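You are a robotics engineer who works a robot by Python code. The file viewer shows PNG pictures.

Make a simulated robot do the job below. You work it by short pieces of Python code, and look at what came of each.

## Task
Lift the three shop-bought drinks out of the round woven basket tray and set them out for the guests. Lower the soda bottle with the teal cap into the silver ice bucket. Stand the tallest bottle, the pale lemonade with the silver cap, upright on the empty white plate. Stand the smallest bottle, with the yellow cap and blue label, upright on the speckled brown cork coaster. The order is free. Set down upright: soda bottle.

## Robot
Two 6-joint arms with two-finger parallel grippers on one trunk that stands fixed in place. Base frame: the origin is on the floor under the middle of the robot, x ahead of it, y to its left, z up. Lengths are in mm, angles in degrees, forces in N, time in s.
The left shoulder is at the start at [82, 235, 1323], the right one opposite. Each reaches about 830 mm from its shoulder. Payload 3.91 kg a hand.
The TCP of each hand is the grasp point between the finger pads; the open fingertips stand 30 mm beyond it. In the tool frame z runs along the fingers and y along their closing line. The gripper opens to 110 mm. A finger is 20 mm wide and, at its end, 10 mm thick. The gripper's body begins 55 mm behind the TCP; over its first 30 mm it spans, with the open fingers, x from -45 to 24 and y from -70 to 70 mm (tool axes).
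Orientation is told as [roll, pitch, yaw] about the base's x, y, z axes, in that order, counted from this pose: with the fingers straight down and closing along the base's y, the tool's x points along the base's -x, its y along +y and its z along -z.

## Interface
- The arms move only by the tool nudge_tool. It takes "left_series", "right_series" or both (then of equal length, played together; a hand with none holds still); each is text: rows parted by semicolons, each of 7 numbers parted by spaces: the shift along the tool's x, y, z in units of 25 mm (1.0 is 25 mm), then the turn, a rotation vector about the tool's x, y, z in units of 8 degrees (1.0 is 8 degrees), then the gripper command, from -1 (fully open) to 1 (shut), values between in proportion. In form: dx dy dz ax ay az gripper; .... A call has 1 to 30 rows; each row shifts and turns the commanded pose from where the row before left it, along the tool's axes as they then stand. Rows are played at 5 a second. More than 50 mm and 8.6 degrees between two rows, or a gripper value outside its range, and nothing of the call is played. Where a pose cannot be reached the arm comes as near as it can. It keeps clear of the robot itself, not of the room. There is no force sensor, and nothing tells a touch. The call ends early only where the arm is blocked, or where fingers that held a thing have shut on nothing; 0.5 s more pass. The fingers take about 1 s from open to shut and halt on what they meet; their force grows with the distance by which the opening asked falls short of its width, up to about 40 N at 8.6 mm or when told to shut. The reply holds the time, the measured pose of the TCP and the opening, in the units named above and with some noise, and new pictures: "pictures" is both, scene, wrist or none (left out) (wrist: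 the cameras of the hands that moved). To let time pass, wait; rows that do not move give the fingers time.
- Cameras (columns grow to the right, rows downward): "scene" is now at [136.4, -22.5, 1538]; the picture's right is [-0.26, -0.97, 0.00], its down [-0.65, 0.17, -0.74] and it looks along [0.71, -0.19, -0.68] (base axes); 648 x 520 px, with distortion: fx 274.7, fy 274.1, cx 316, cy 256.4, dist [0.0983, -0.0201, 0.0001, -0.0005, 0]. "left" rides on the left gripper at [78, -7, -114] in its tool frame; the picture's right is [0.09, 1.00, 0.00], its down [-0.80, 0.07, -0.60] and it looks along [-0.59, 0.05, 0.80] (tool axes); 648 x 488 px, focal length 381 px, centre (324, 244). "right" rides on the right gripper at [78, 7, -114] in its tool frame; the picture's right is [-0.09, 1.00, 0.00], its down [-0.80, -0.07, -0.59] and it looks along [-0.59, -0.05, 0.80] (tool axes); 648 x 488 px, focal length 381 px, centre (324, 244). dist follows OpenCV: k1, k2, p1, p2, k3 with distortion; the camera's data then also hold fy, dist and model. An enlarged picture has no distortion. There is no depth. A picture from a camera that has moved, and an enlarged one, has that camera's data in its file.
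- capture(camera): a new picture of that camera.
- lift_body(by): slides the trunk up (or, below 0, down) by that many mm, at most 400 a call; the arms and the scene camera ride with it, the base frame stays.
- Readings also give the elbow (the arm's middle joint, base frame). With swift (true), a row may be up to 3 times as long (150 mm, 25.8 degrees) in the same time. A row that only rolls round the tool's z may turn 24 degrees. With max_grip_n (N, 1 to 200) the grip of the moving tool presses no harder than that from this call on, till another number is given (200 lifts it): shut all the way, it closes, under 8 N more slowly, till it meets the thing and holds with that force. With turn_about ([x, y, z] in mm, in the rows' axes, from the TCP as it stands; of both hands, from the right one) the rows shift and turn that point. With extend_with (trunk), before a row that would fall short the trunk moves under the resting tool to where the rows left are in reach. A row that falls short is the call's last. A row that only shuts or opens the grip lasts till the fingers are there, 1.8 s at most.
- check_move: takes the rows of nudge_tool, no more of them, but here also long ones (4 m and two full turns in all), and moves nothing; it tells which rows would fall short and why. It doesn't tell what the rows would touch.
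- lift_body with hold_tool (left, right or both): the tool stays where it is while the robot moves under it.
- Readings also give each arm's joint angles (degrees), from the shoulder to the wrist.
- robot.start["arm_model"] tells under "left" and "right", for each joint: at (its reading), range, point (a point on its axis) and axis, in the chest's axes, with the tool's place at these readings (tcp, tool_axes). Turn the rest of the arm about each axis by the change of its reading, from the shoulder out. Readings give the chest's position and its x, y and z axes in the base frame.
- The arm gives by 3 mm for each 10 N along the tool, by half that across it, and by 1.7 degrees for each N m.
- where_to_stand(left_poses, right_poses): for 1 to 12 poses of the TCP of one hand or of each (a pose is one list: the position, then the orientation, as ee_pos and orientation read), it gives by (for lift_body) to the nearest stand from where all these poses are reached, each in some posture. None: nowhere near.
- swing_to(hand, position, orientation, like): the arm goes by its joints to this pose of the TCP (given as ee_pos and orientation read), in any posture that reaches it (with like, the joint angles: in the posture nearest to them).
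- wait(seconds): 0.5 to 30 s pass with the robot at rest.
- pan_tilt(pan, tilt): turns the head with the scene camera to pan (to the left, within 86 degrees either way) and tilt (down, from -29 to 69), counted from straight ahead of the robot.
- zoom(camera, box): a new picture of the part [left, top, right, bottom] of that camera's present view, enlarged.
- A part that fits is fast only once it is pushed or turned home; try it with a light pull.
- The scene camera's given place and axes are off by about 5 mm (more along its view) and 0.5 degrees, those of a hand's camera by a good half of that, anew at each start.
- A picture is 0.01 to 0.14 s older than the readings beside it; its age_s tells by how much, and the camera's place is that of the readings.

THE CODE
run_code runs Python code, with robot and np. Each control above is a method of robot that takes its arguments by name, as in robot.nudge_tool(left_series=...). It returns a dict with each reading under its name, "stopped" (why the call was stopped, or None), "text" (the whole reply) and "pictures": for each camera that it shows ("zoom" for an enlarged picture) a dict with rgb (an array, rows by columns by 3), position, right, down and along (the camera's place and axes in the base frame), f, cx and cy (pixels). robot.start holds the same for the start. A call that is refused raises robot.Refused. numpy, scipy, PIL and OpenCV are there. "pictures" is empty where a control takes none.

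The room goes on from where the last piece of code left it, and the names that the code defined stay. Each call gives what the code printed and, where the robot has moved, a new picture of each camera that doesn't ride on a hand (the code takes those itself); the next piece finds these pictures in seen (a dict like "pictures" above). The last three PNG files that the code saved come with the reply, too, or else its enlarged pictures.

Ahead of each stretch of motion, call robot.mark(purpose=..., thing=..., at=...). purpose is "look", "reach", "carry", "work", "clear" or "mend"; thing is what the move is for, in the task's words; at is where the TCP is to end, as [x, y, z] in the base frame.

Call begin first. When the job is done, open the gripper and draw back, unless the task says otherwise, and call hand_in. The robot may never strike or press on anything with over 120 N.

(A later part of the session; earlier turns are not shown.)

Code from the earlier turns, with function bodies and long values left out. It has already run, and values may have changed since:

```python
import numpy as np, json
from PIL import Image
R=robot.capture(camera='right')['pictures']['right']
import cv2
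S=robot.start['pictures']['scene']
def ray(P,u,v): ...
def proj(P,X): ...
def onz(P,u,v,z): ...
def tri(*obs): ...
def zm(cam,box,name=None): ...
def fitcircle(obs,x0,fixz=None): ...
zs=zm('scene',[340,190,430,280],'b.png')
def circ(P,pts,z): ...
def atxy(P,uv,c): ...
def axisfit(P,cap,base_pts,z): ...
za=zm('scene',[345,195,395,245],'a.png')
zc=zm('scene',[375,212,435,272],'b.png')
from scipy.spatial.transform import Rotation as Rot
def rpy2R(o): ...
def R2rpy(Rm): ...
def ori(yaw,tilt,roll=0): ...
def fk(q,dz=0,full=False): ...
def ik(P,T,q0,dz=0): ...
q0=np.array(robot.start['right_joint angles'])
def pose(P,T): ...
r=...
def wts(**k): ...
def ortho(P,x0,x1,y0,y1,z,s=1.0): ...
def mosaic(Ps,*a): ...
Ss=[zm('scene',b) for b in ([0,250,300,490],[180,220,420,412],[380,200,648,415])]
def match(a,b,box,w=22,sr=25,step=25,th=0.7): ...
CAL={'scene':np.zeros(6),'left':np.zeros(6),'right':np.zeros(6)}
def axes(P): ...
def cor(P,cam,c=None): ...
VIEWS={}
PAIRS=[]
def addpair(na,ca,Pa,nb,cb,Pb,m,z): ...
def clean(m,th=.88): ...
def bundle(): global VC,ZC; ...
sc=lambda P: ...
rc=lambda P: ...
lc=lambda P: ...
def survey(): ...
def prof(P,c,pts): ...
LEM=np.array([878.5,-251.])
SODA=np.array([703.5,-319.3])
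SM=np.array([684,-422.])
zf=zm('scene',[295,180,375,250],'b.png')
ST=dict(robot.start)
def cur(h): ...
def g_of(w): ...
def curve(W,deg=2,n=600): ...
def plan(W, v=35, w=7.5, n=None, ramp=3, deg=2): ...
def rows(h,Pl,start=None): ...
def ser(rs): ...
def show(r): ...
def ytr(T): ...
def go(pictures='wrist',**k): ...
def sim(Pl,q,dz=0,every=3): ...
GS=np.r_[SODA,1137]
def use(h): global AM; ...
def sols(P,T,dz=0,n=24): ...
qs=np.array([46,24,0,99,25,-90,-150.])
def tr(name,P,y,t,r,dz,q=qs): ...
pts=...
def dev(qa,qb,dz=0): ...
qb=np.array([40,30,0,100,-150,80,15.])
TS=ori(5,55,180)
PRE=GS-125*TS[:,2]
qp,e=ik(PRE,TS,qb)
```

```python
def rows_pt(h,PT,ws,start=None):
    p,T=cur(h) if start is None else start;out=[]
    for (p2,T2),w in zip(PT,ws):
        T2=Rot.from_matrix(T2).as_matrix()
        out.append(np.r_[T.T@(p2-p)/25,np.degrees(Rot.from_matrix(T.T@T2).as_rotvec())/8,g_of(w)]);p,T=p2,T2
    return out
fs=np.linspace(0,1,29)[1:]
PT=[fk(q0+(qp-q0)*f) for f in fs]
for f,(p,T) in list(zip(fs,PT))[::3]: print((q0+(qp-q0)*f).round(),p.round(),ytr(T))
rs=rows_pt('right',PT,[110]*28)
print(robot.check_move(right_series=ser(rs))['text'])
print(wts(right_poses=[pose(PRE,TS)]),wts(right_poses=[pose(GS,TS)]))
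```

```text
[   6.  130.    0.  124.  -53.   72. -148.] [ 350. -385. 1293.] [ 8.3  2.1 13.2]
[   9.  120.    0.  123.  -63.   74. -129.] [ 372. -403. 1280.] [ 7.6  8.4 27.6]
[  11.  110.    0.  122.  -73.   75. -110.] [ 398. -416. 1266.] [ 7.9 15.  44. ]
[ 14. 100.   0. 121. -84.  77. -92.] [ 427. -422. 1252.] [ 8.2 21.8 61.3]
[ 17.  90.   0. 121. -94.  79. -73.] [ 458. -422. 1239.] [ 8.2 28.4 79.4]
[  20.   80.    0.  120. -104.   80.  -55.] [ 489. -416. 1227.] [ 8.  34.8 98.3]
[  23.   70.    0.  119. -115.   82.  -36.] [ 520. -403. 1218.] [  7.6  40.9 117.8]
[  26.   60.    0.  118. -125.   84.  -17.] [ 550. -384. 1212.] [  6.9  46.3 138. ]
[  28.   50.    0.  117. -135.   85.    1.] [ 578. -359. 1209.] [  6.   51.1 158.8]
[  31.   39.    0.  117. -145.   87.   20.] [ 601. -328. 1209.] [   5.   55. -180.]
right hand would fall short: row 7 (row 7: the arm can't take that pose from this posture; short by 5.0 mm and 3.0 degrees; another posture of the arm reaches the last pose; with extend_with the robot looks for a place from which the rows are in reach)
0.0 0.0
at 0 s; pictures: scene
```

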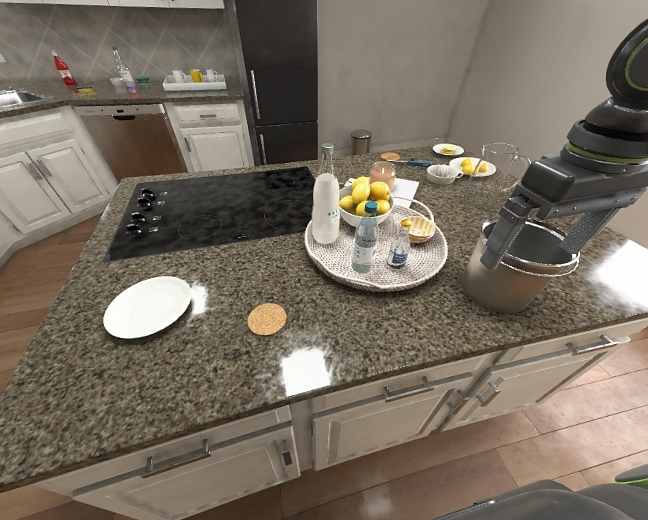

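```python
def swing(h,P,T,like=None):
    k={} if like is None else {'like':[float(v) for v in like]}
    try:
        r=robot.swing_to(hand=h,position=[float(v) for v in P],orientation=[float(v) for v in R2rpy(T)],**k)
    except robot.Refused as ex:
        print('refused',np.round(P),ytr(T),None if like is None else np.round(like),ex);return None
    ST.update(r);show(r);return r
cands=[(PRE,5,55,False),([610,-340,1250],5,55,True),([610,-360,1280],5,60,True),([600,-400,1290],5,60,True),([580,-420,1290],5,50,True)]
for P,y,t,lk in cands:
    T=ori(y,t,180);q,e=ik(P,T,qb)
    r=swing('right',P,T,q if lk else None)
    if r: break
```

```text
refused [ 601. -328. 1209.] [  5.  55. 180.] None it found no way there; nothing moved
refused [ 610 -340 1250] [  5.  55. 180.] [  37.   44.    0.  114. -141.   89.   21.] it found no way there; nothing moved
refused [ 610 -360 1280] [  5.  60. 180.] [  37.   50.    0.  114. -137.   82.   23.] it found no way there; nothing moved
refused [ 600 -400 1290] [  5.  60. 180.] [  33.   60.    0.  112. -128.   75.   23.] it found no way there; nothing moved
left [310.5, 319.8, 1293.2] [0.  0.1 0. ] 110.0 [7.6, 145.0, 0.0, 134.5, 139.7, -61.3, 29.1]
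right [580.0, -420.4, 1288.6] [  4.9  50.4 179.8] 110.1 [-26.9, 146.3, 0.0, 106.3, -135.4, -0.8, 96.4]
t 5.7 stopped None chest [4.0, -1.0, 1323.0]
at 6 s; pictures: scene
```

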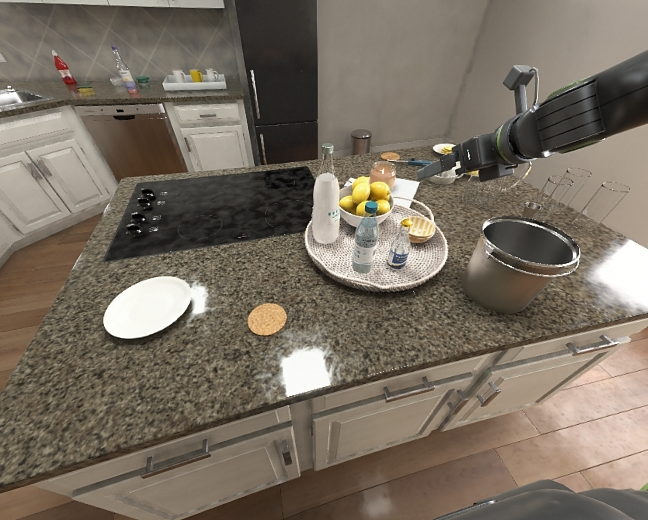

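```python
R1=robot.capture(camera='right')['pictures']['right']
def draw(P,pts,name):
    im=np.ascontiguousarray(P['rgb']).copy()
    for u,v in proj(P,pts): cv2.drawMarker(im,(int(round(u)),int(round(v))),(255,0,0),cv2.MARKER_CROSS,9,1)
    Image.fromarray(im).save(name)
draw(rc(R1),[[*SODA,1145.5],[*SM,1085],[*LEM,1237],[*LEM,920]],'a.png')
zb2=zm('scene',[450,195,610,323],'b.png')
print(r['text'])
q1=np.array(ST['right_joint angles'])
for y,t,d in((15,55,90),(25,55,90),(30,50,90),(35,55,90),(45,55,90)):
    T=ori(y,t,180);P=GS-d*T[:,2];tr('pre',P,y,t,180,0,qb);tr('  up',P,y,t,180,0,q1);print('   ',dev(q1,ik(P,T,qb)[0]))
```

```text
t: 5.7
left_ee_pos: [310.5, 319.8, 1293.2]
left_orientation: [0.0, 0.1, 0.0]
left_width: 110.0
left_joint angles: [7.6, 145.0, 0.0, 134.5, 139.7, -61.3, 29.1]
left_elbow: [73.6, 435.2, 1611.9]
right_ee_pos: [580.0, -420.4, 1288.6]
right_orientation: [0.3, 50.4, -174.7]
right_width: 110.1
right_joint angles: [-26.9, 146.3, 0.0, 106.3, -135.4, -0.8, 96.4]
right_elbow: [196.9, -437.2, 1582.8]
trunk travel left (down, up): [-818.0, 122.0]
chest position: [4.0, -1.0, 1323.0]
chest axes: [[1.0, 0.0, -0.0028], [0.0, 1.0, 0.0002], [0.0028, -0.0002, 1.0]]
head pan, tilt: [-14.8, 42.3]
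pre [ 632. -338. 1189.] 15 55 180 0 [  31.   41.    0.  106. -135.   76.    6.] 0.0 [ 267. -453. 1117.]
  up [ 632. -338. 1189.] 15 55 180 0 [-42. 147.   0. 109. -74. -29.  24.] 89.4 [ 242. -444. 1548.]
    (np.float64(142.0), np.float64(1.0))
pre [ 637. -350. 1189.] 25 55 180 0 [  32.   46.    0.  100. -120.   72.   -6.] 0.0 [ 262. -473. 1135.]
  up [ 637. -350. 1189.] 25 55 180 0 [-45. 147.   0. 104. -89. -32.  33.] 82.3 [ 249. -446. 1541.]
    (np.float64(154.0), np.float64(0.0))
pre [ 644. -354. 1195.] 30 50 180 0 [  36.   46.    0.   94. -116.   79.  -13.] 0.0 [ 283. -468. 1150.]
  up [ 644. -354. 1195.] 30 50 180 0 [ -44.  147.    0.  101. -102.  -31.   43.] 87.7 [ 247. -445. 1543.]
    (np.float64(177.0), np.float64(1.0))
pre [ 643. -362. 1189.] 35 55 180 0 [  34.   48.    0.   91. -108.   72.  -22.] 0.0 [ 267. -480. 1150.]
  up [ 643. -362. 1189.] 35 55 180 0 [ -47.  147.    0.   99. -102.  -37.   40.] 82.2 [ 255. -448. 1534.]
    (np.float64(177.0), np.float64(1.0))
pre [ 651. -371. 1189.] 45 55 180 0 [ 38.  48.   0.  81. -98.  77. -37.] 0.0 [ 283. -478. 1163.]
  up [ 651. -371. 1189.] 45 55 180 0 [ -50.  147.    0.   93. -111.  -43.   44.] 89.2 [ 260. -450. 1526.]
    (np.float64(211.0), np.float64(2.0))
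at 6 s; pictures: a.png, b.png
```

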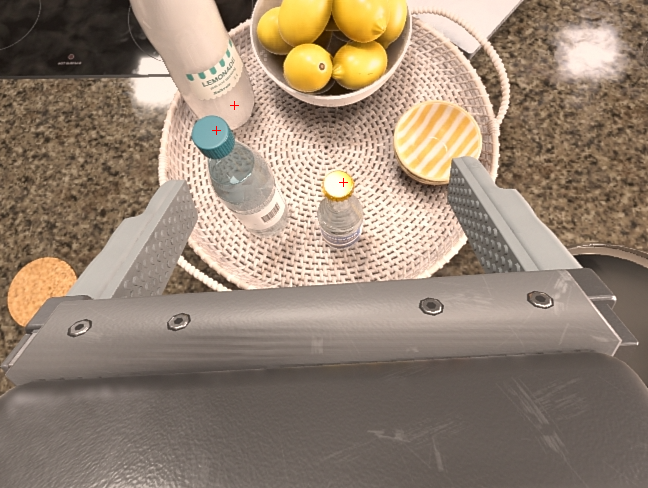

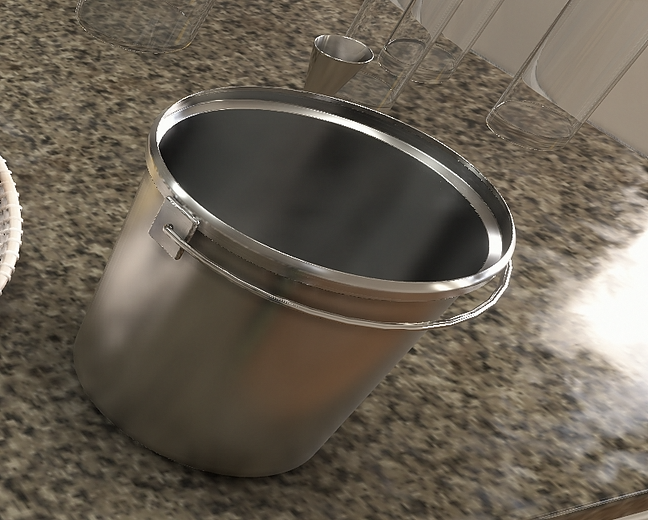

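```python
S1=seen['scene']
Ss1=[zm('scene',b) for b in ([90,170,330,362],[280,150,500,326],[400,150,620,326])]
box1=(450,1150,-900,200,910)
o1=mosaic(Ss1,*box1);o2=ortho(R1,*box1)
m=clean(match(o1,o2,box1,step=20));print(len(m))
addpair('S1','scene',S1,'R1','right',R1,m,910)
m=clean(match(ortho(R,*box1),o2,box1,step=15));print(len(m))
if len(m): addpair('R0','right',R,'R1','right',R1,m,910)
m=clean(match(mosaic(Ss,*box1),o1,box1,step=50));print(len(m));addpair('S0','scene',S,'S1','scene',S1,m,910)
bundle();survey()
r1a=zm('right',[170,100,380,258],'a.png');r1b=zm('right',[130,0,330,150],'b.png')
```

```text
210
10
106
scene [ 6.95  0.04 15.13 -0.09 -0.66 -0.06] [1.17 1.33 2.88 0.04 0.07 0.07]
left [-2.83  1.39 -4.86  0.2   0.21  0.05] [2.23 1.42 2.91 0.07 0.07 0.09]
right [ 3.77 -0.81  1.43 -0.38 -0.05 -0.02] [0.39 0.74 2.86 0.1  0.04 0.09]
counter 912.7 3.0 rms 0.73
coaster [589.1  -8.3 918.1  49.9]
plate [708.7 281.1 930.   99.7]
bucket (array([ 529.1, -632.9, 1103.3,   94.9]), array([-0.5, -1.5, -1.3, -0.5,  2. ,  1.9, -0.4, -2.4, -2.2, -1.3, -1.2, -0.4,  2. ,  0.4, -0.9, -0.3,  0.3,  0. ,  0.4,  1. ,  1. ,  0.6, -0.3,
        1.8,  1.7]))
bbase (array([ 531.1, -636.8,  916.7,   78.9]), array([-0.5,  0.7,  0.5, -0.1, -1.1, -0.3, -0.1,  0.9,  1.1, -0.1, -1.6,  0.7]))
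 soda (array([ 707.5, -319.2,  920. ,   31.9]), array([ 707.3, -319.6, 1144.1])) [ 704.6 -315.3  920.    30.8]
 small (array([ 686.4, -421.5,  920. ,   25.8]), array([ 686.8, -421. , 1084.6])) [ 686.3 -419.1  920.    26.5]
 lem (array([ 882.1, -249.9,  920. ,   43.1]), array([ 882. , -250.3, 1236.4]))
 soda (array([ 702.9, -316.8,  925. ,   31.6]), array([ 702.7, -317.2, 1147.2])) [ 700.1 -315.9  925.    30.4]
 small (array([ 681.9, -418.3,  925. ,   25.6]), array([ 682.3, -417.8, 1088.3])) [ 682.1 -418.5  925.    26.2]
 lem (array([ 876. , -248.1,  925. ,   42.8]), array([ 875.9, -248.5, 1238.8]))
 soda (array([ 698.3, -314.5,  930. ,   31.3]), array([ 698.1, -314.9, 1150.3])) [ 695.7 -316.4  930.    30.1]
 small (array([ 677.5, -415.1,  930. ,   25.4]), array([ 677.8, -414.6, 1091.9])) [ 677.8 -418.   930.    25.9]
 lem (array([ 870. , -246.3,  930. ,   42.4]), array([ 869.9, -246.8, 1241.2]))
200ml (array([ 657.09765567, -404.68163532,  939.0700544 ]), [0.4, 0.4])
at 6 s; pictures: a.png, b.png
```

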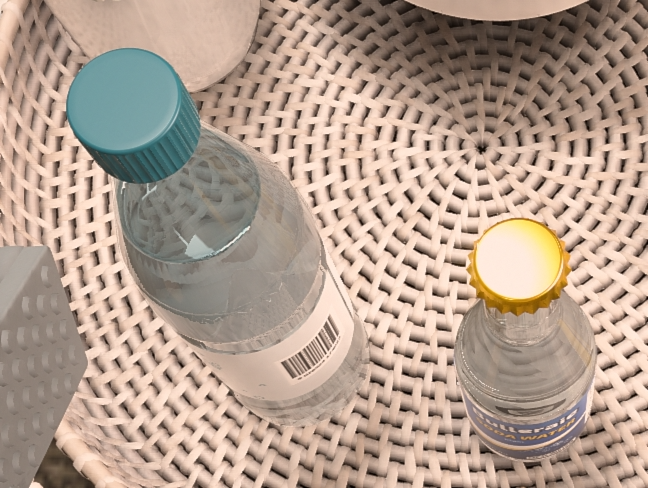

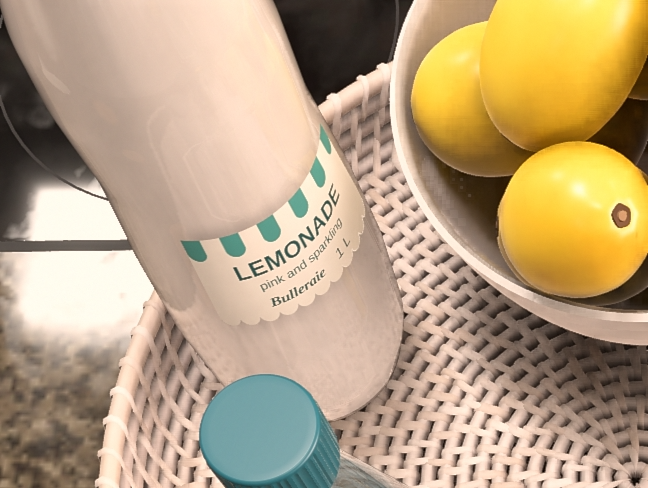

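```python
def pairres():
    for na,da,nb,db in PAIRS:
        X=[]
        for n,d in((na,da),(nb,db)):
            V=cor(VIEWS[n][1],None,VC[n]);o=V['position'];w=d@axes(V).T;X.append((o+w*((ZC-o[2])/w[:,2])[:,None])[:,:2])
        print(na,nb,len(da),np.linalg.norm(X[0]-X[1],axis=1).mean().round(2),X[0].min(0).round(),X[0].max(0).round())
    for n in VC: print(n,(VC[n]-CAL[VIEWS[n][0]]).round(2))
pairres()
PAIRS[:]=[p for p in PAIRS if not(p[0]=='R0' and p[2]=='R1')]
bundle();pairres()
for i in range(4):
    c=robot.capture(camera='right');P=c['pictures']['right'];print(c.get('right_ee_pos'),c.get('right_orientation'),P['position'],P['along'])
print(R1['position'],r1a['position'],S1['position'],Ss1[0]['position'],S['position'],S1['along'],S['along'])
```

```text
S0 R0 77 0.31 [ 442. -637.] [710.  96.]
S0 L0 95 0.12 [ 438. -150.] [711. 465.]
R0 L0 15 0.25 [ 443. -100.] [543.  -1.]
S1 R1 210 0.15 [ 661. -802.] [1054.  133.]
R0 R1 10 3.34 [ 614. -850.] [1118.   50.]
S0 S1 106 0.1 [ 504. -824.] [1044.  153.]
S0 [-0.07 -0.03 -0.11 -0.01  0.   -0.  ]
R0 [ 0.05  0.01 -0.11 -0.24 -0.02  0.02]
L0 [-0.04  0.02 -0.02  0.01  0.01  0.  ]
S1 [ 0.1   0.03  0.13  0.   -0.01  0.  ]
R1 [-0.01 -0.02  0.12  0.13  0.02 -0.02]
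scene [ 4.2   2.49 12.28 -0.05 -0.54 -0.04] [1.11 1.31 2.8  0.04 0.07 0.07]
left [ 1.37 -0.89 -4.81  0.13  0.13  0.08] [2.04 1.38 2.86 0.07 0.07 0.09]
right [ 2.73  0.59  0.44 -0.24  0.06  0.05] [0.4  0.73 2.8  0.04 0.04 0.09]
counter 910.5 2.9 rms 0.11
S0 R0 77 0.16 [ 440. -638.] [710.  98.]
S0 L0 95 0.12 [ 437. -148.] [710. 468.]
R0 L0 15 0.07 [442. -99.] [542.   2.]
S1 R1 210 0.14 [ 661. -805.] [1055.  135.]
S0 S1 106 0.09 [ 503. -827.] [1045.  155.]
S0 [-0.07 -0.05 -0.08 -0.01  0.   -0.  ]
R0 [ 0.03 -0.01  0.13 -0.   -0.02  0.04]
L0 [ 0.02 -0.01 -0.02  0.01  0.    0.  ]
S1 [ 0.1   0.06  0.1   0.01 -0.01  0.  ]
R1 [ 0.01  0.02 -0.13 -0.01  0.02 -0.04]
None None [ 543.9 -430.1 1421. ] [ 0.2368  0.0711 -0.9689]
None None [ 543.9 -430.1 1421. ] [ 0.2368  0.0711 -0.9689]
None None [ 543.9 -430.1 1421. ] [ 0.2368  0.0711 -0.9689]
None None [ 543.9 -430.1 1421. ] [ 0.2368  0.0711 -0.9689]
[ 543.9 -430.1 1421. ] [ 543.9 -430.1 1421. ] [ 137.4  -22.3 1537.9] [ 137.4  -22.3 1537.9] [ 136.4  -22.5 1538. ] [ 0.7128 -0.1888 -0.6755] [ 0.7132 -0.1889 -0.6751]
at 6 s; pictures: none, as the robot has not moved
```

```python
print('soda cap',tri((sc(za),338,99),(rc(r1a),123,100)))
print('small cap',tri((sc(zc),341,87),(rc(r1a),519,260)))
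print('tray centre',tri((sc(zc),112,363),(rc(r1a),481,149)))
print('lem L',tri((sc(zf),308,275),(rc(r1b),238,282)))
print('lemon stem',tri((sc(zs),184,104),(rc(r1b),622,216)))
boxt=(640,900,-560,-280,920)
m=clean(match(ortho(sc(zs),*boxt),ortho(rc(r1a),*boxt),boxt,w=16,sr=6,step=8,th=.6),.75)
print(len(m))
Z=[tri((sc(zs),*proj(sc(zs),[*a[:2],920])[0]),(rc(r1a),*proj(rc(r1a),[*a[2:4],920])[0]))[0] for a in m];print(np.array(Z)[::max(1,len(Z)//8)].round(1))
fa=zm('right',[130,160,238,241],'a.png');fb=zm('right',[420,135,528,216],'b.png')
p,T=cur('right')
pts=[p+T@np.array([x,y,z]) for x in(-10,10) for y in(-55,55) for z in(30,0)]
draw(rc(fa),pts,'a.png');draw(rc(fb),pts,'b.png')
survey()
```

```text
soda cap (array([ 701.59228082, -316.59823056, 1145.95766438]), [0.1, 0.1])
small cap (array([ 682.31087424, -419.80849921, 1085.14508091]), [0.5, 0.5])
tray centre (array([ 796.66388468, -405.3951296 ,  893.84606075]), [23.1, 23.1])
lem L (array([ 825.11749615, -255.51394945, 1035.49241938]), [0.7, 0.7])
lemon stem (array([ 894.02974563, -385.02016305,  995.36955874]), [11.6, 11.6])
Traceback (most recent call last):
  File "code26", line 7, in <module>
    m=clean(match(ortho(sc(zs),*boxt),ortho(rc(r1a),*boxt),boxt,w=16,sr=6,step=8,th=.6),.75)
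  File "code10", line 15, in clean
    m=m[m[:,4]>th]
        ~^^^^^
IndexError: too many indices for array: array is 1-dimensional, but 2 were indexed
at 6 s; pictures: none, as the robot has not moved
```

```python
fa=zm('right',[130,160,238,241]);fb=zm('right',[420,135,528,216])
p,T=cur('right')
pts=[p+T@np.array([x,y,z]) for x in(-10,10) for y in(-55,55) for z in(30,0)]
draw(rc(fa),pts,'a.png');draw(rc(fb),pts,'b.png')
survey()
boxt=(620,900,-560,-260,920)
Image.fromarray(np.hstack([ortho(sc(zs),*boxt,.5),ortho(rc(r1a),*boxt,.5)])).save('c.png')
```

```text
coaster [589.3  -5.7 916.2  50.2]
plate [708.6 284.1 927.7 100. ]
bucket (array([ 531. , -638.2, 1099. ,   95.5]), array([-0.5, -1.7, -1.6, -0.8,  2.2,  2.3,  0.2, -1.7, -1. ,  0.1,  0.3,  1.1,  3.5,  0.8, -1.8, -1.5, -1. , -1.2, -0.7, -0. ,  0.3,  0.2, -0.9,
        1.6,  1.7]))
bbase (array([ 531.9, -639.8,  910.9,   78.8]), array([-0.8,  0.1,  0.2,  0.1, -0.2,  1.1, -0.8,  0.1,  0.4, -0.6, -1.5,  1.9]))
 soda (array([ 704.9, -317.7,  920. ,   31.9]), array([ 704.8, -317.9, 1144.2])) [ 704.7 -315.1  920.    30.8]
 small (array([ 683.7, -420.1,  920. ,   25.8]), array([ 684.1, -419.5, 1084.8])) [ 686.2 -419.   920.    26.5]
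 lem (array([ 879.7, -248.6,  920. ,   43.2]), array([ 879.7, -248.7, 1236.7]))
 soda (array([ 700.3, -315.3,  925. ,   31.6]), array([ 700.2, -315.5, 1147.3])) [ 700.3 -315.7  925.    30.5]
 small (array([ 679.2, -416.9,  925. ,   25.6]), array([ 679.6, -416.3, 1088.4])) [ 682.  -418.5  925.    26.2]
 lem (array([ 873.7, -246.8,  925. ,   42.8]), array([ 873.7, -246.9, 1239.1]))
 soda (array([ 695.6, -312.9,  930. ,   31.4]), array([ 695.5, -313.1, 1150.5])) [ 695.8 -316.2  930.    30.2]
 small (array([ 674.8, -413.7,  930. ,   25.4]), array([ 675.2, -413.1, 1092. ])) [ 677.7 -418.   930.    25.9]
 lem (array([ 867.6, -245. ,  930. ,   42.5]), array([ 867.6, -245.1, 1241.5]))
200ml (array([ 657.37987315, -404.80974982,  937.12960183]), [0.6, 0.6])
at 6 s; pictures: a.png, b.png, c.png
```

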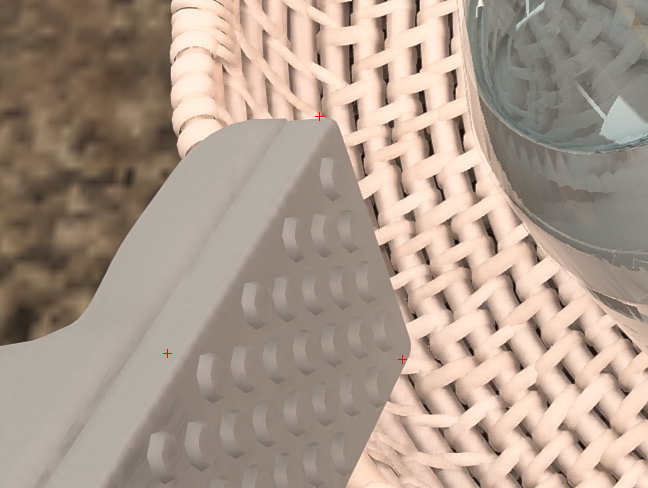

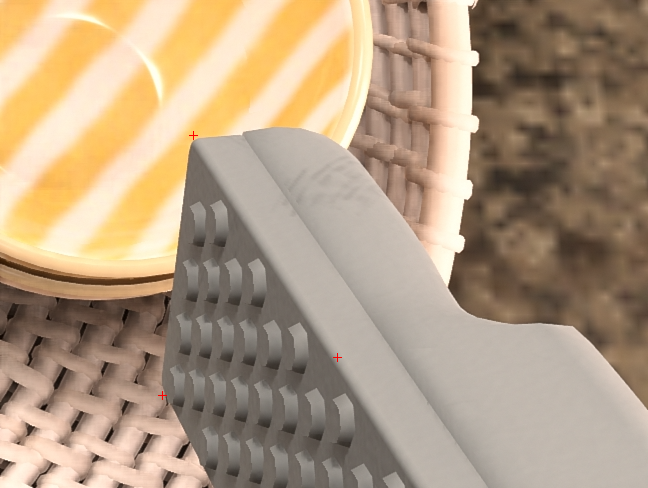

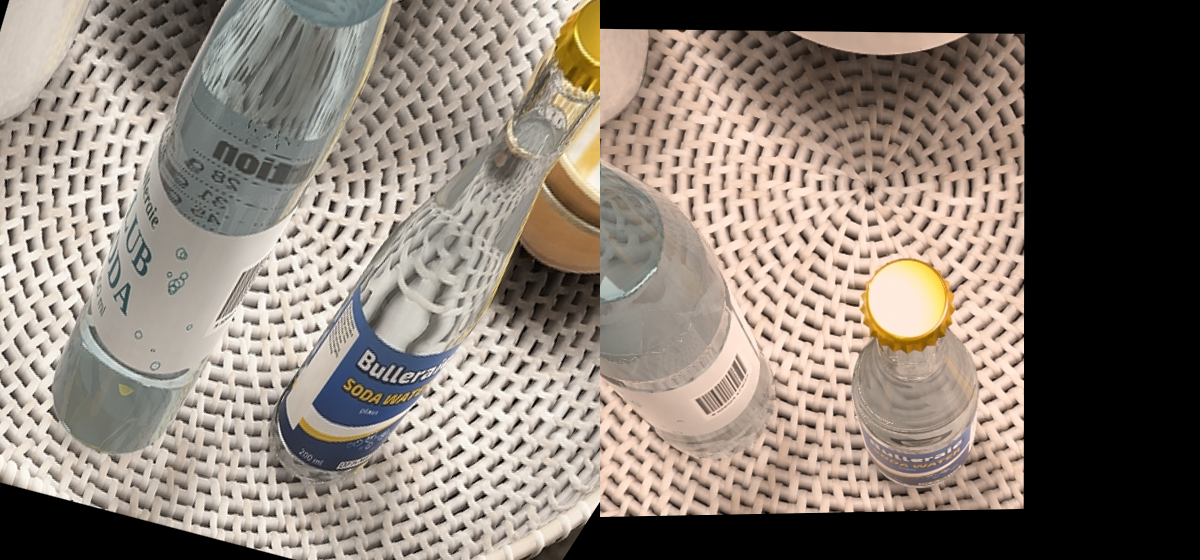

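```python
SODA=np.array([701.6,-316.6]);SM=np.array([682.3,-419.8]);GS=np.r_[SODA,1137.5]
robot.mark(purpose='reach',thing='soda bottle with the teal cap',at=[float(v) for v in GS])
for y,t,d in((5,55,95),(15,55,90),(25,55,90),(30,52,85),(35,55,85)):
    T=ori(y,t,180);P=GS-d*T[:,2];q,e=ik(P,T,qb);print(fk(q,0,True)[2][3].round(),dev(q1,q))
    r=swing('right',P,T,q)
    if r: break
```

```text
[ 279. -422. 1098.] (np.float64(136.0), np.float64(2.0))
refused [ 624. -323. 1192.] [  5.  55. 180.] [  32.   35.    0.  112. -149.   85.   16.] it found no way there; nothing moved
[ 267. -452. 1116.] (np.float64(141.0), np.float64(1.0))
refused [ 630. -336. 1189.] [ 15.  55. 180.] [  31.   41.    0.  107. -135.   77.    7.] it found no way there; nothing moved
[ 261. -473. 1134.] (np.float64(152.0), np.float64(1.0))
refused [ 635. -348. 1189.] [ 25.  55. 180.] [  31.   46.    0.  100. -121.   72.   -6.] it found no way there; nothing moved
[ 277. -468. 1144.] (np.float64(171.0), np.float64(1.0))
refused [ 644. -350. 1190.] [ 30.  52. 180.] [  35.   45.    0.   95. -116.   76.  -13.] it found no way there; nothing moved
[ 269. -476. 1146.] (np.float64(177.0), np.float64(1.0))
refused [ 645. -357. 1186.] [ 35.  55. 180.] [  34.   47.    0.   91. -109.   72.  -21.] it found no way there; nothing moved
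at 6 s; pictures: scene
```

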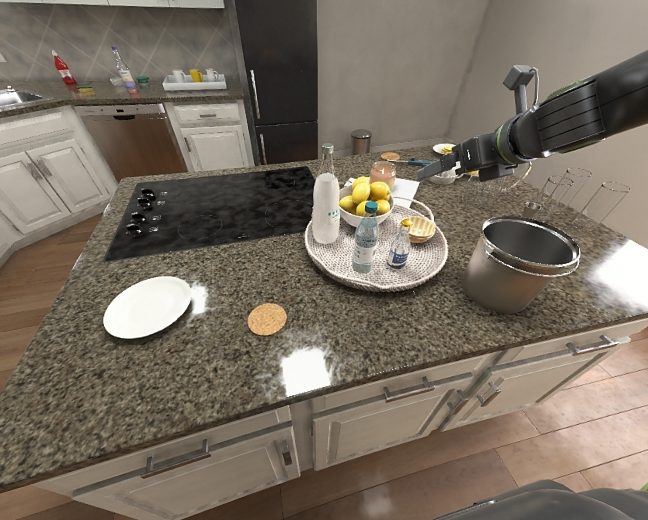

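```python
CA=np.array(ST['chest axes']).T; CP=np.array(ST['chest position'])
print(fk(q1)[0],ytr(fk(q1)[1]),cur('right')[0])
TS=ori(5,55,180);PRE=GS-95*TS[:,2];qp,e=ik(PRE,TS,qb)
for n in(16,22,28):
  fs=np.linspace(0,1,n+1)[1:]
  off=cur('right')[0]-fk(q1)[0]
  for dy in(-6,-3,0,3):
    PT=[fk(q1+(qp-q1)*f) for f in fs];PT=[(p+off*(1-f)+np.array([0,dy,0])*min(f/.3,(1-f)/.7),T) for f,(p,T) in zip(fs,PT)]
    rs=rows_pt('right',PT,[110]*n)
    print(n,dy,robot.check_move(right_series=ser(rs))['text'])
for f,(p,T) in list(zip(fs,PT))[::2]: print((q1+(qp-q1)*f).round(),p.round(),ytr(T))
```

```text
[ 577.54088069 -421.28131531 1289.80286091] [  5.   50.5 179.8] [ 580.  -420.4 1288.6]
16 -6 every row is in reach
16 -3 every row is in reach
16 0 right hand would fall short: row 8, 9, 10, 11, 12, 13, 14, 15, 16 (row 8: joint 4 at its end (1 is at the shoulder); short by 13.0 mm and 1.0 degrees; another posture of the arm reaches the last pose; with extend_with the robot looks for a place from which the rows are in reach)
16 3 right hand would fall short: row 8, 9, 10, 11, 12, 13, 14, 15, 16 (row 8: joint 4 at its end (1 is at the shoulder); short by 13.0 mm and 1.0 degrees; another posture of the arm reaches the last pose; with extend_with the robot looks for a place from which the rows are in reach)
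22 -6 every row is in reach
22 -3 every row is in reach
22 0 right hand would fall short: row 11, 12, 13, 14, 15, 16, 17, 18, 19, 20, 21, 22 (row 11: joint 4 at its end (1 is at the shoulder); short by 12.0 mm and 1.0 degrees; another posture of the arm reaches the last pose; with extend_with the robot looks for a place from which the rows are in reach)
22 3 right hand would fall short: row 11, 12, 13, 14, 15, 16, 17, 18, 19, 20, 21, 22 (row 11: joint 4 at its end (1 is at the shoulder); short by 13.0 mm and 1.0 degrees; another posture of the arm reaches the last pose; with extend_with the robot looks for a place from which the rows are in reach)
28 -6 every row is in reach
28 -3 every row is in reach
28 0 every row is in reach
28 3 right hand would fall short: row 13, 14, 15, 16, 17, 18, 19, 20, 21, 22, 23, 24, 25, 26, 27, 28 (row 13: joint 4 at its end (1 is at the shoulder); short by 4.0 mm and 0.0 degrees; another posture of the arm reaches the last pose; with extend_with the robot looks for a place from which the rows are in reach)
[ -25.  142.    0.  107. -136.    2.   94.] [ 578. -437. 1298.] [  2.8  53.3 178.4]
[ -21.  134.    0.  107. -137.    8.   88.] [ 573. -469. 1310.] [ -1.2  58.4 176.5]
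[ -16.  126.    0.  107. -138.   14.   82.] [ 567. -497. 1316.] [ -4.9  62.4 175.4]
[ -12.  119.    0.  108. -139.   21.   76.] [ 561. -519. 1314.] [ -8.2  65.5 174.9]
[  -8.  111.    0.  108. -140.   27.   71.] [ 556. -537. 1307.] [-11.1  67.5 174.9]
[  -4.  103.    0.  109. -141.   33.   65.] [ 554. -548. 1294.] [-13.4  68.5 175.2]
[   0.   95.    0.  109. -142.   39.   59.] [ 554. -551. 1278.] [-15.   68.6 175.8]
[   5.   87.    0.  110. -143.   45.   53.] [ 559. -547. 1259.] [-15.8  67.8 176.4]
[   9.   79.    0.  110. -144.   51.   48.] [ 566. -534. 1240.] [-15.6  66.4 177.1]
[  13.   71.    0.  110. -145.   57.   42.] [ 576. -512. 1223.] [-14.4  64.5 177.8]
[  17.   63.    0.  111. -145.   63.   36.] [ 588. -482. 1208.] [-12.   62.3 178.4]
[  21.   55.    0.  111. -146.   69.   30.] [ 601. -445. 1197.] [ -8.5  60.  179. ]
[  26.   47.    0.  112. -147.   75.   25.] [ 612. -401. 1191.] [ -3.9  57.8 179.6]
[  30.   39.    0.  112. -148.   82.   19.] [ 621. -350. 1190.] [  1.8  55.9 179.9]
at 6 s; pictures: scene
```

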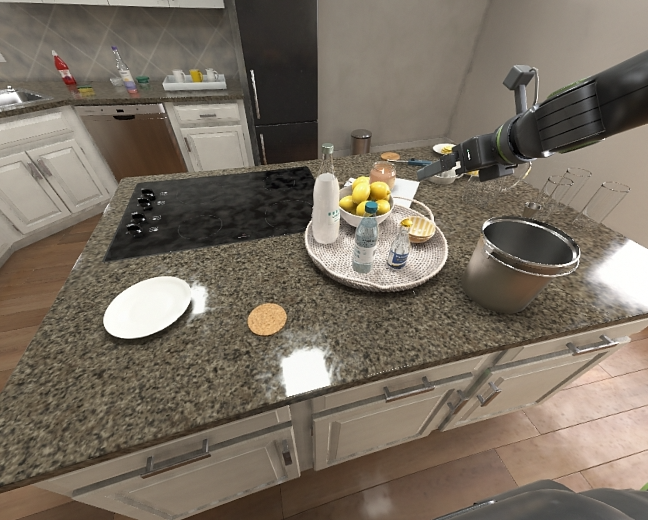

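```python
qm,e=ik([505,-522,1255],ori(-15,43,180),[15,82,0,108,-120,70,45]);print(qm.round(),e)
fm=0.56
def qpath(f): # quadratic through q1, qm, qp
    return q1*(f-fm)*(f-1)/fm+qm*f*(f-1)/(fm*(fm-1))+qp*f*(f-fm)/(1-fm)
def ease(n,r0=2,r1=2):
    k=np.arange(n)+.5;p=np.minimum(1,np.minimum(k/r0,(n-k)/r1));return np.cumsum(p)/p.sum()
fA=ease(16,2,1.5)*fm;fB=fm+ease(14,1.5,3)*(1-fm)
def mk(fs,dy): return [(fk(qpath(f))[0]+off*(1-f)+np.array([0,dy,0])*min(f/.3,(1-f)/.7),fk(qpath(f))[1]) for f in fs]
for f in np.r_[fA,fB][::2]: p,T=fk(qpath(f));print(qpath(f).round(),p.round(),ytr(T))
for dy in(-8,-6,-4,-2,0,2):
    print(dy,robot.check_move(right_series=ser(rows_pt('right',mk(np.r_[fA,fB],dy),[110]*30)))['text'])
```

```text
[   4.  102.    0.  111. -107.   56.   46.] 0.0011639344913237173
[ -26.  146.    0.  106. -134.    0.   95.] [ 578. -425. 1293.] [  3.8  51.  179.5]
[ -23.  143.    0.  107. -126.    8.   89.] [ 575. -450. 1309.] [ -4.1  53.8 178.5]
[ -19.  138.    0.  108. -119.   17.   81.] [ 563. -478. 1318.] [-11.4  54.5 178.1]
[ -15.  133.    0.  109. -113.   26.   74.] [ 547. -500. 1318.] [-16.6  53.3 178. ]
[ -11.  127.    0.  110. -109.   34.   67.] [ 531. -516. 1310.] [-19.7  50.9 178.1]
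[  -6.  120.    0.  110. -106.   41.   60.] [ 516. -526. 1297.] [-20.4  47.9 178.4]
[  -2.  112.    0.  111. -106.   48.   54.] [ 507. -528. 1279.] [-19.   45.2 179. ]
[   3.  103.    0.  111. -107.   55.   47.] [ 505. -523. 1259.] [-15.7  43.2 179.8]
[   4.  100.    0.  111. -108.   57.   45.] [ 506. -520. 1252.] [ -14.3   42.8 -179.8]
[   9.   91.    0.  112. -111.   63.   40.] [ 513. -507. 1231.] [  -9.9   42.5 -179. ]
[  13.   81.    0.  112. -116.   68.   34.] [ 528. -486. 1213.] [  -5.3   43.4 -178.5]
[  18.   70.    0.  112. -123.   73.   29.] [ 550. -456. 1197.] [  -1.3   45.5 -178.5]
[  23.   58.    0.  112. -131.   78.   24.] [ 576. -417. 1188.] [   1.8   48.5 -178.9]
[  28.   45.    0.  112. -140.   82.   19.] [ 604. -367. 1186.] [   4.    52.1 -179.6]
[  31.   36.    0.  112. -148.   84.   16.] [ 622. -329. 1191.] [   4.9   54.7 -180. ]
-8 right hand would fall short: row 14 (row 14: the arm can't take that pose from this posture; short by 6.0 mm and 1.0 degrees; another posture of the arm reaches the last pose; with extend_with the robot looks for a place from which the rows are in reach)
-6 every row is in reach
-4 every row is in reach
-2 every row is in reach
0 every row is in reach
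2 every row is in reach
at 6 s; pictures: scene
```

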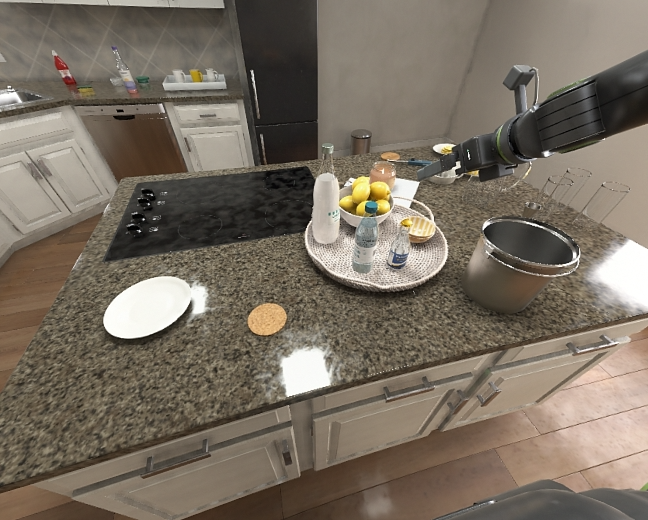

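```python
fs_=0.69
def mk2(fs,dy):
    out=[]
    for f in fs:
        p,T=fk(qpath(f));wc=p-190*T[:,2]+off*(1-f)+np.array([0,dy,0])*min(f/.3,(1-f)/.7)
        y,t,r_=ytr(T)
        if f<=fs_: y=y+(-30+6.5)*(f/fs_)**3
        else: y=-30+35*((f-fs_)/(1-fs_))**1.3
        T=ori(y,t,r_);out.append((wc+190*T[:,2],T))
    return out
fA=ease(18,2,1.5)*fs_;fB=fs_+ease(12,1.5,3)*(1-fs_)
for dy in(-6,-4,-2,0):
    print(dy,robot.check_move(right_series=ser(rows_pt('right',mk2(np.r_[fA,fB],dy),[110]*30)))['text'])
rs=rows_pt('right',mk2(np.r_[fA,fB],-3),[110]*30)
if 'every row' in robot.check_move(right_series=ser(rs))['text']:
    r=go(right=rs[:18]);R2=r['pictures']['right'];print(mk2([fs_],-3)[0][0])
    draw(rc(R2),[[531,-639,913]],'a.png')
```

```text
-6 every row is in reach
-4 every row is in reach
-2 every row is in reach
0 every row is in reach
left [312.1, 318.8, 1296.2] [0.  0.1 0. ] 110.0 [7.4, 145.1, 0.0, 134.5, 139.7, -61.2, 29.0]
right [502.8, -546.5, 1220.4] [ -30.2   42.7 -178.3] 110.1 [10.1, 86.9, 0.0, 112.1, -124.2, 75.4, 58.3]
t 10.4 stopped None chest [3.0, -1.4, 1322.5]
[ 504.43438908 -546.69163681 1219.71850084]
at 10 s; pictures: scene, a.png
```

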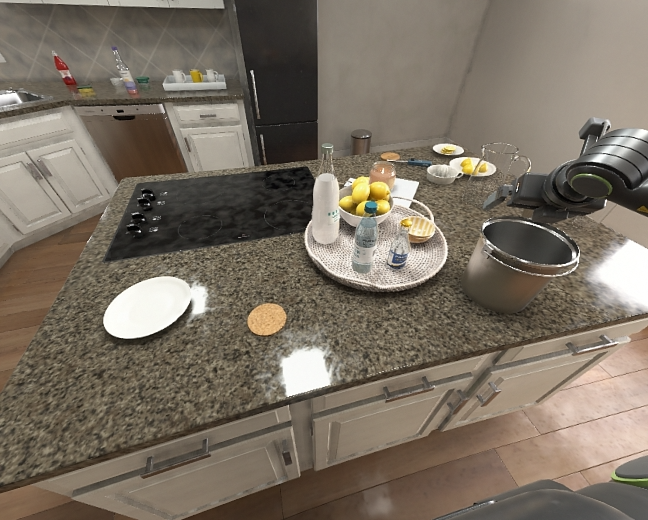

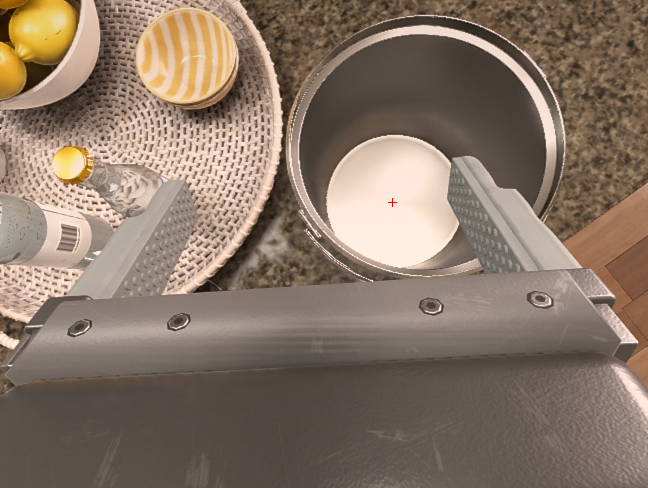

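```python
r2a=zm('right',[240,0,620,286],'a.png');r2b=zm('right',[0,60,300,286],'b.png')
o2=ortho(R2,*box1);m=clean(match(o1,o2,box1,step=15));print(len(m))
if len(m)>25: addpair('S1','scene',S1,'R2','right',R2,m,910)
m=clean(match(ortho(R1,*box1),o2,box1,step=15));print(len(m))
if len(m)>25: addpair('R1','right',R1,'R2','right',R2,m,910)
bundle();pairres()
boxt=(640,900,-560,-280,920)
a_,b_=rc(R1),rc(r2b)
m=match(ortho(a_,*boxt),ortho(b_,*boxt),boxt,w=16,sr=5,step=12,th=.7)
Z=[tri((a_,*proj(a_,[*a[:2],920])[0]),(b_,*proj(b_,[*a[2:4],920])[0]))[0] for a in m];print(len(Z),np.array(Z)[::max(1,len(Z)//10)].round(1))
```

```text
7
10
scene [ 4.2   2.49 12.28 -0.05 -0.54 -0.04] [1.11 1.31 2.8  0.04 0.07 0.07]
left [ 1.37 -0.89 -4.81  0.13  0.13  0.08] [2.04 1.38 2.86 0.07 0.07 0.09]
right [ 2.73  0.59  0.44 -0.24  0.06  0.05] [0.4  0.73 2.8  0.04 0.04 0.09]
counter 910.5 2.9 rms 0.11
S0 R0 77 0.16 [ 440. -638.] [710.  98.]
S0 L0 95 0.12 [ 437. -148.] [710. 468.]
R0 L0 15 0.07 [442. -99.] [542.   2.]
S1 R1 210 0.14 [ 661. -805.] [1055.  135.]
S0 S1 106 0.09 [ 503. -827.] [1045.  155.]
S0 [-0.07 -0.05 -0.08 -0.01  0.   -0.  ]
R0 [ 0.03 -0.01  0.13 -0.   -0.02  0.04]
L0 [ 0.02 -0.01 -0.02  0.01  0.    0.  ]
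S1 [ 0.1   0.06  0.1   0.01 -0.01  0.  ]
R1 [ 0.01  0.02 -0.13 -0.01  0.02 -0.04]
2 [[ 846.7 -396.6  914. ]
 [ 846.7 -408.8  914.1]]
at 10 s; pictures: a.png, b.png
```

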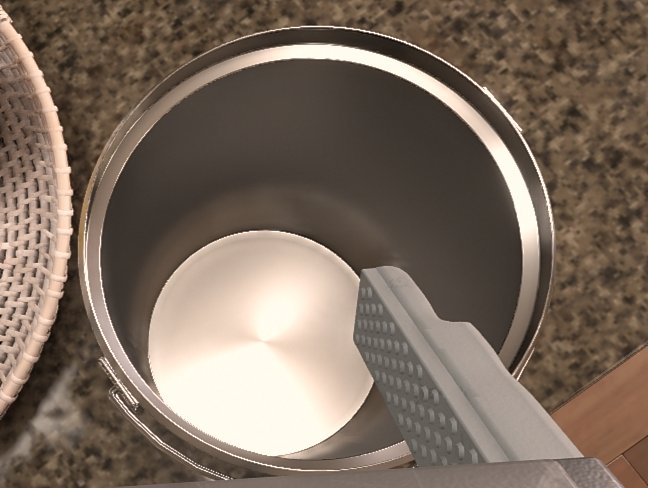

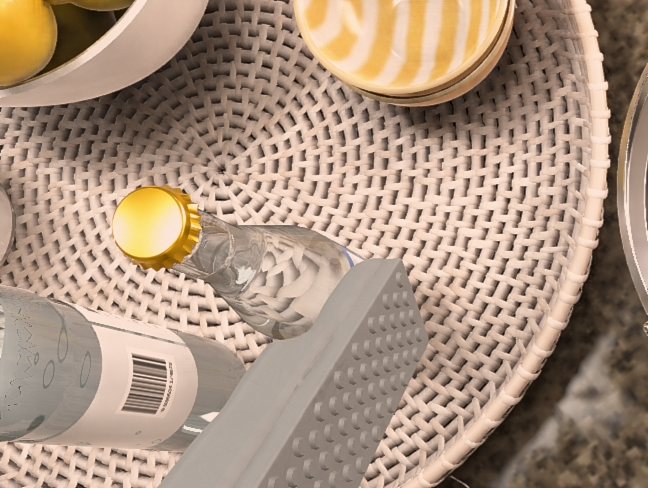

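```python
print('tray centre',tri((rc(r1a),481,149),(rc(r2b),221,172)))
print('small cap',tri((sc(zc),341,87),(rc(r1a),519,260),(rc(r2b),148,223)))
c,res=fitcircle([(sc(zb2),[(148,145),(160,116),(190,96),(240,86),(300,90),(380,111),(450,150),(495,190),(514,235)]),(rc(r2a),[(82,240),(96,170),(130,110),(190,60),(250,35),(320,26),(400,39),(470,77),(525,140),(553,225),(545,305),(525,358)])],[531,-639,1099,95]);print(c,res)
print('floor',atxy(rc(r2a),(265,341),c),atxy(rc(r2a),(265,341),[531.9,-639.8]))
for z in(912,918,924): print(circ(rc(r2a),[(148,345),(160,290),(200,249),(265,230),(320,246),(355,277),(365,400),(330,437),(160,392)],z))
def match2(a,b,box,**k):
    f=lambda x:np.where(x>0,x*.55+1,0).astype(np.uint8)
    return match(f(a),f(b),box,**k)
boxt=(640,900,-580,-280,916)
for a_,b_ in((rc(r1a),rc(r2b)),(rc(r1a),sc(zs)),(rc(r2b),sc(zs))):
    m=match2(ortho(a_,*boxt),ortho(b_,*boxt),boxt,w=16,sr=5,step=10,th=.7)
    Z=np.array([tri((a_,*proj(a_,[*a[:2],916])[0]),(b_,*proj(b_,[*a[2:4],916])[0]))[0] for a in m]);print(len(Z),np.percentile(Z[:,2],[20,50,80]).round(1) if len(Z) else '')
```

```text
tray centre (array([ 807.25002832, -394.39632269,  916.03388565]), [0.2, 0.2])
small cap (array([ 682.54961091, -420.1268961 , 1084.41269768]), [0.8, 0.3, 0.6])
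[ 531.3 -640.7 1099.    93.9] [ 3.3  0.5 -0.2  0.7  1.1  2.3 -1.3 -1.4 -1.2 -2.  -1.4 -0.5 -0.8 -1.  -0.9 -0.   0.5  0.8  0.8 -0.   0.6]
floor [ 529.3 -641.8  920.3] [ 529.  -641.3  922.4]
[ 531.1 -641.6  912.    78.8]
[ 530.4 -640.3  918.    77.8]
[ 529.7 -639.   924.    76.7]
113 [915.5 916.  916.4]
79 [918.7 918.9 919. ]
129 [917.4 917.6 917.9]
at 10 s; pictures: none, as the robot has not moved
```

```python
BK=np.array([531.,-640.5])
def here(h,w=None):
    p,T=cur(h);z=T[:,2];tilt=np.degrees(np.arccos(np.clip(-z[2],-1,1)));yaw=np.degrees(np.arctan2(z[1],z[0])) if tilt>2 else 0
    M=ori(yaw,tilt).T@T;roll=np.degrees(np.arctan2(M[1,0],M[0,0]))
    if roll<-90: roll+=360
    return [*p,yaw,tilt,roll,ST[h+'_width'] if w is None else w]
def chk(**k):
    t=robot.check_move(**{h+'_series':ser(v) for h,v in k.items()})['text'];print([len(v) for v in k.values()],t);return 'every row' in t
a=TS[:,2]
P2=plan([here('right'),[*(GS-130*a),5,53,180,66],[*GS,5,55,180,60]],v=26,w=6,ramp=4)
sim(P2,np.array(ST['right_joint angles']),every=2)
rs=rows('right',P2)
if chk(right=rs):
    r=go(right=rs);R3=r['pictures']['right'];print(GS)
    p,T=cur('right');draw(rc(R3),[[*SODA,1146],p+[0,0,8.5]],'a.png')
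```

```text
0 [ 503. -546. 1220.  -30.   43.  182.] [  11.   86.    0.  112. -125.   76.   58.] 0.0 step 1.0 elbow [ 125. -583. 1304.]
2 [ 508. -535. 1220.  -28.   43.  182.] [  13.   83.    0.  113. -126.   78.   56.] 0.0 step 2.0 elbow [ 132. -581. 1289.]
4 [ 524. -500. 1218.  -23.   45.  181.] [  18.   75.    0.  115. -130.   83.   50.] 0.0 step 5.0 elbow [ 158. -570. 1247.]
6 [ 547. -455. 1213.  -16.   47.  181.] [  23.   64.    0.  117. -136.   87.   42.] 0.0 step 6.0 elbow [ 196. -543. 1196.]
8 [ 574. -411. 1205.   -9.   49.  181.] [  27.   53.    0.  116. -142.   89.   33.] 0.0 step 5.0 elbow [ 231. -506. 1153.]
10 [ 604. -372. 1193.   -3.   51.  180.] [  30.   43.    0.  113. -147.   88.   24.] 0.0 step 5.0 elbow [ 261. -462. 1120.]
12 [ 640. -340. 1176.    2.   53.  180.] [  32.   35.    0.  107. -151.   83.   15.] 0.0 step 4.0 elbow [ 283. -419. 1098.]
14 [ 678. -321. 1153.    5.   54.  180.] [  34.   29.    0.   99. -154.   77.    9.] 0.0 step 4.0 elbow [ 299. -385. 1087.]
16 [ 699. -317. 1139.    5.   55.  180.] [  36.   26.    0.   94. -155.   73.    6.] 0.0 step 2.0 elbow [ 307. -372. 1086.]
17 [ 702. -317. 1138.    5.   55.  180.] [  36.   26.    0.   93. -156.   72.    6.] 0.0 step 1.0 elbow [ 308. -370. 1086.]
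[17] every row is in reach
left [311.3, 319.4, 1293.9] [0.  0.1 0. ] 110.0 [7.8, 144.9, 0.0, 134.7, 139.6, -61.4, 29.3]
right [701.8, -316.5, 1137.6] [  4.5  54.9 179.7] 61.1 [35.5, 26.4, 0.0, 93.7, -155.7, 72.7, 6.1]
t 14.8 stopped None chest [5.5, -0.1, 1322.0]
[ 701.6 -316.6 1137.5]
at 15 s; pictures: scene, a.png
```

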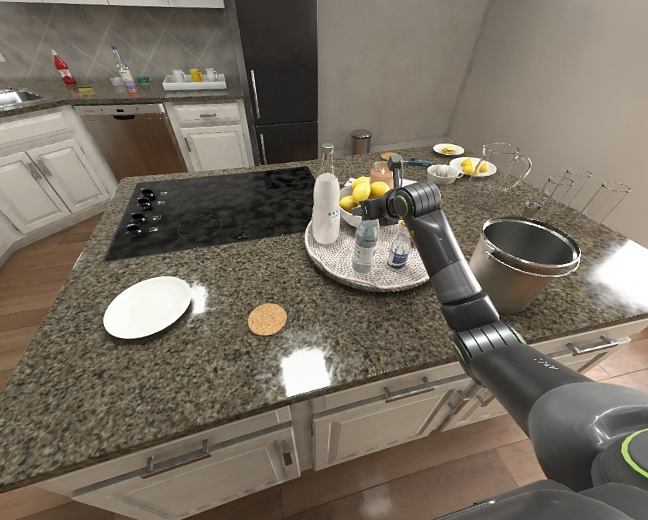

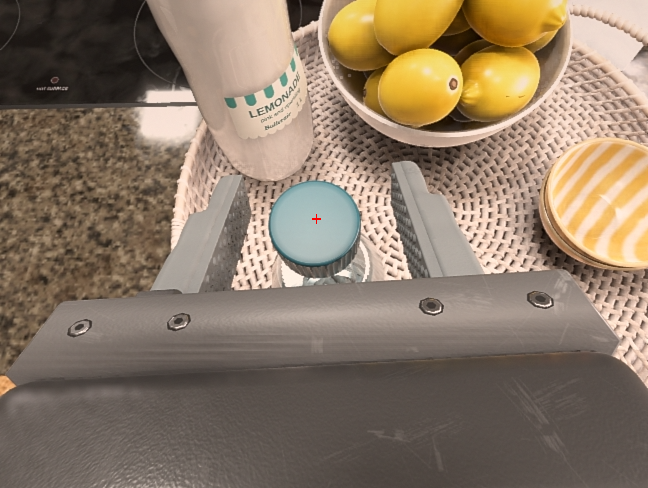

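```python
r3a=zm('right',[130,0,400,203],'b.png')
r=go(right='0 0 0 0 0 0 1');R4=r['pictures']['right'];Image.fromarray(R4['rgb']).save('a.png')
G0=cur('right')
```

```text
left [311.2, 319.6, 1293.9] [0.  0.1 0. ] 110.0 [7.8, 144.9, 0.0, 134.7, 139.6, -61.4, 29.3]
right [701.8, -316.7, 1137.5] [  4.6  55.  179.6] 29.9 [35.3, 26.4, 0.0, 93.8, -155.9, 72.4, 6.0]
t 15.8 stopped None chest [5.4, -0.0, 1322.0]
at 16 s; pictures: scene, b.png, a.png
```

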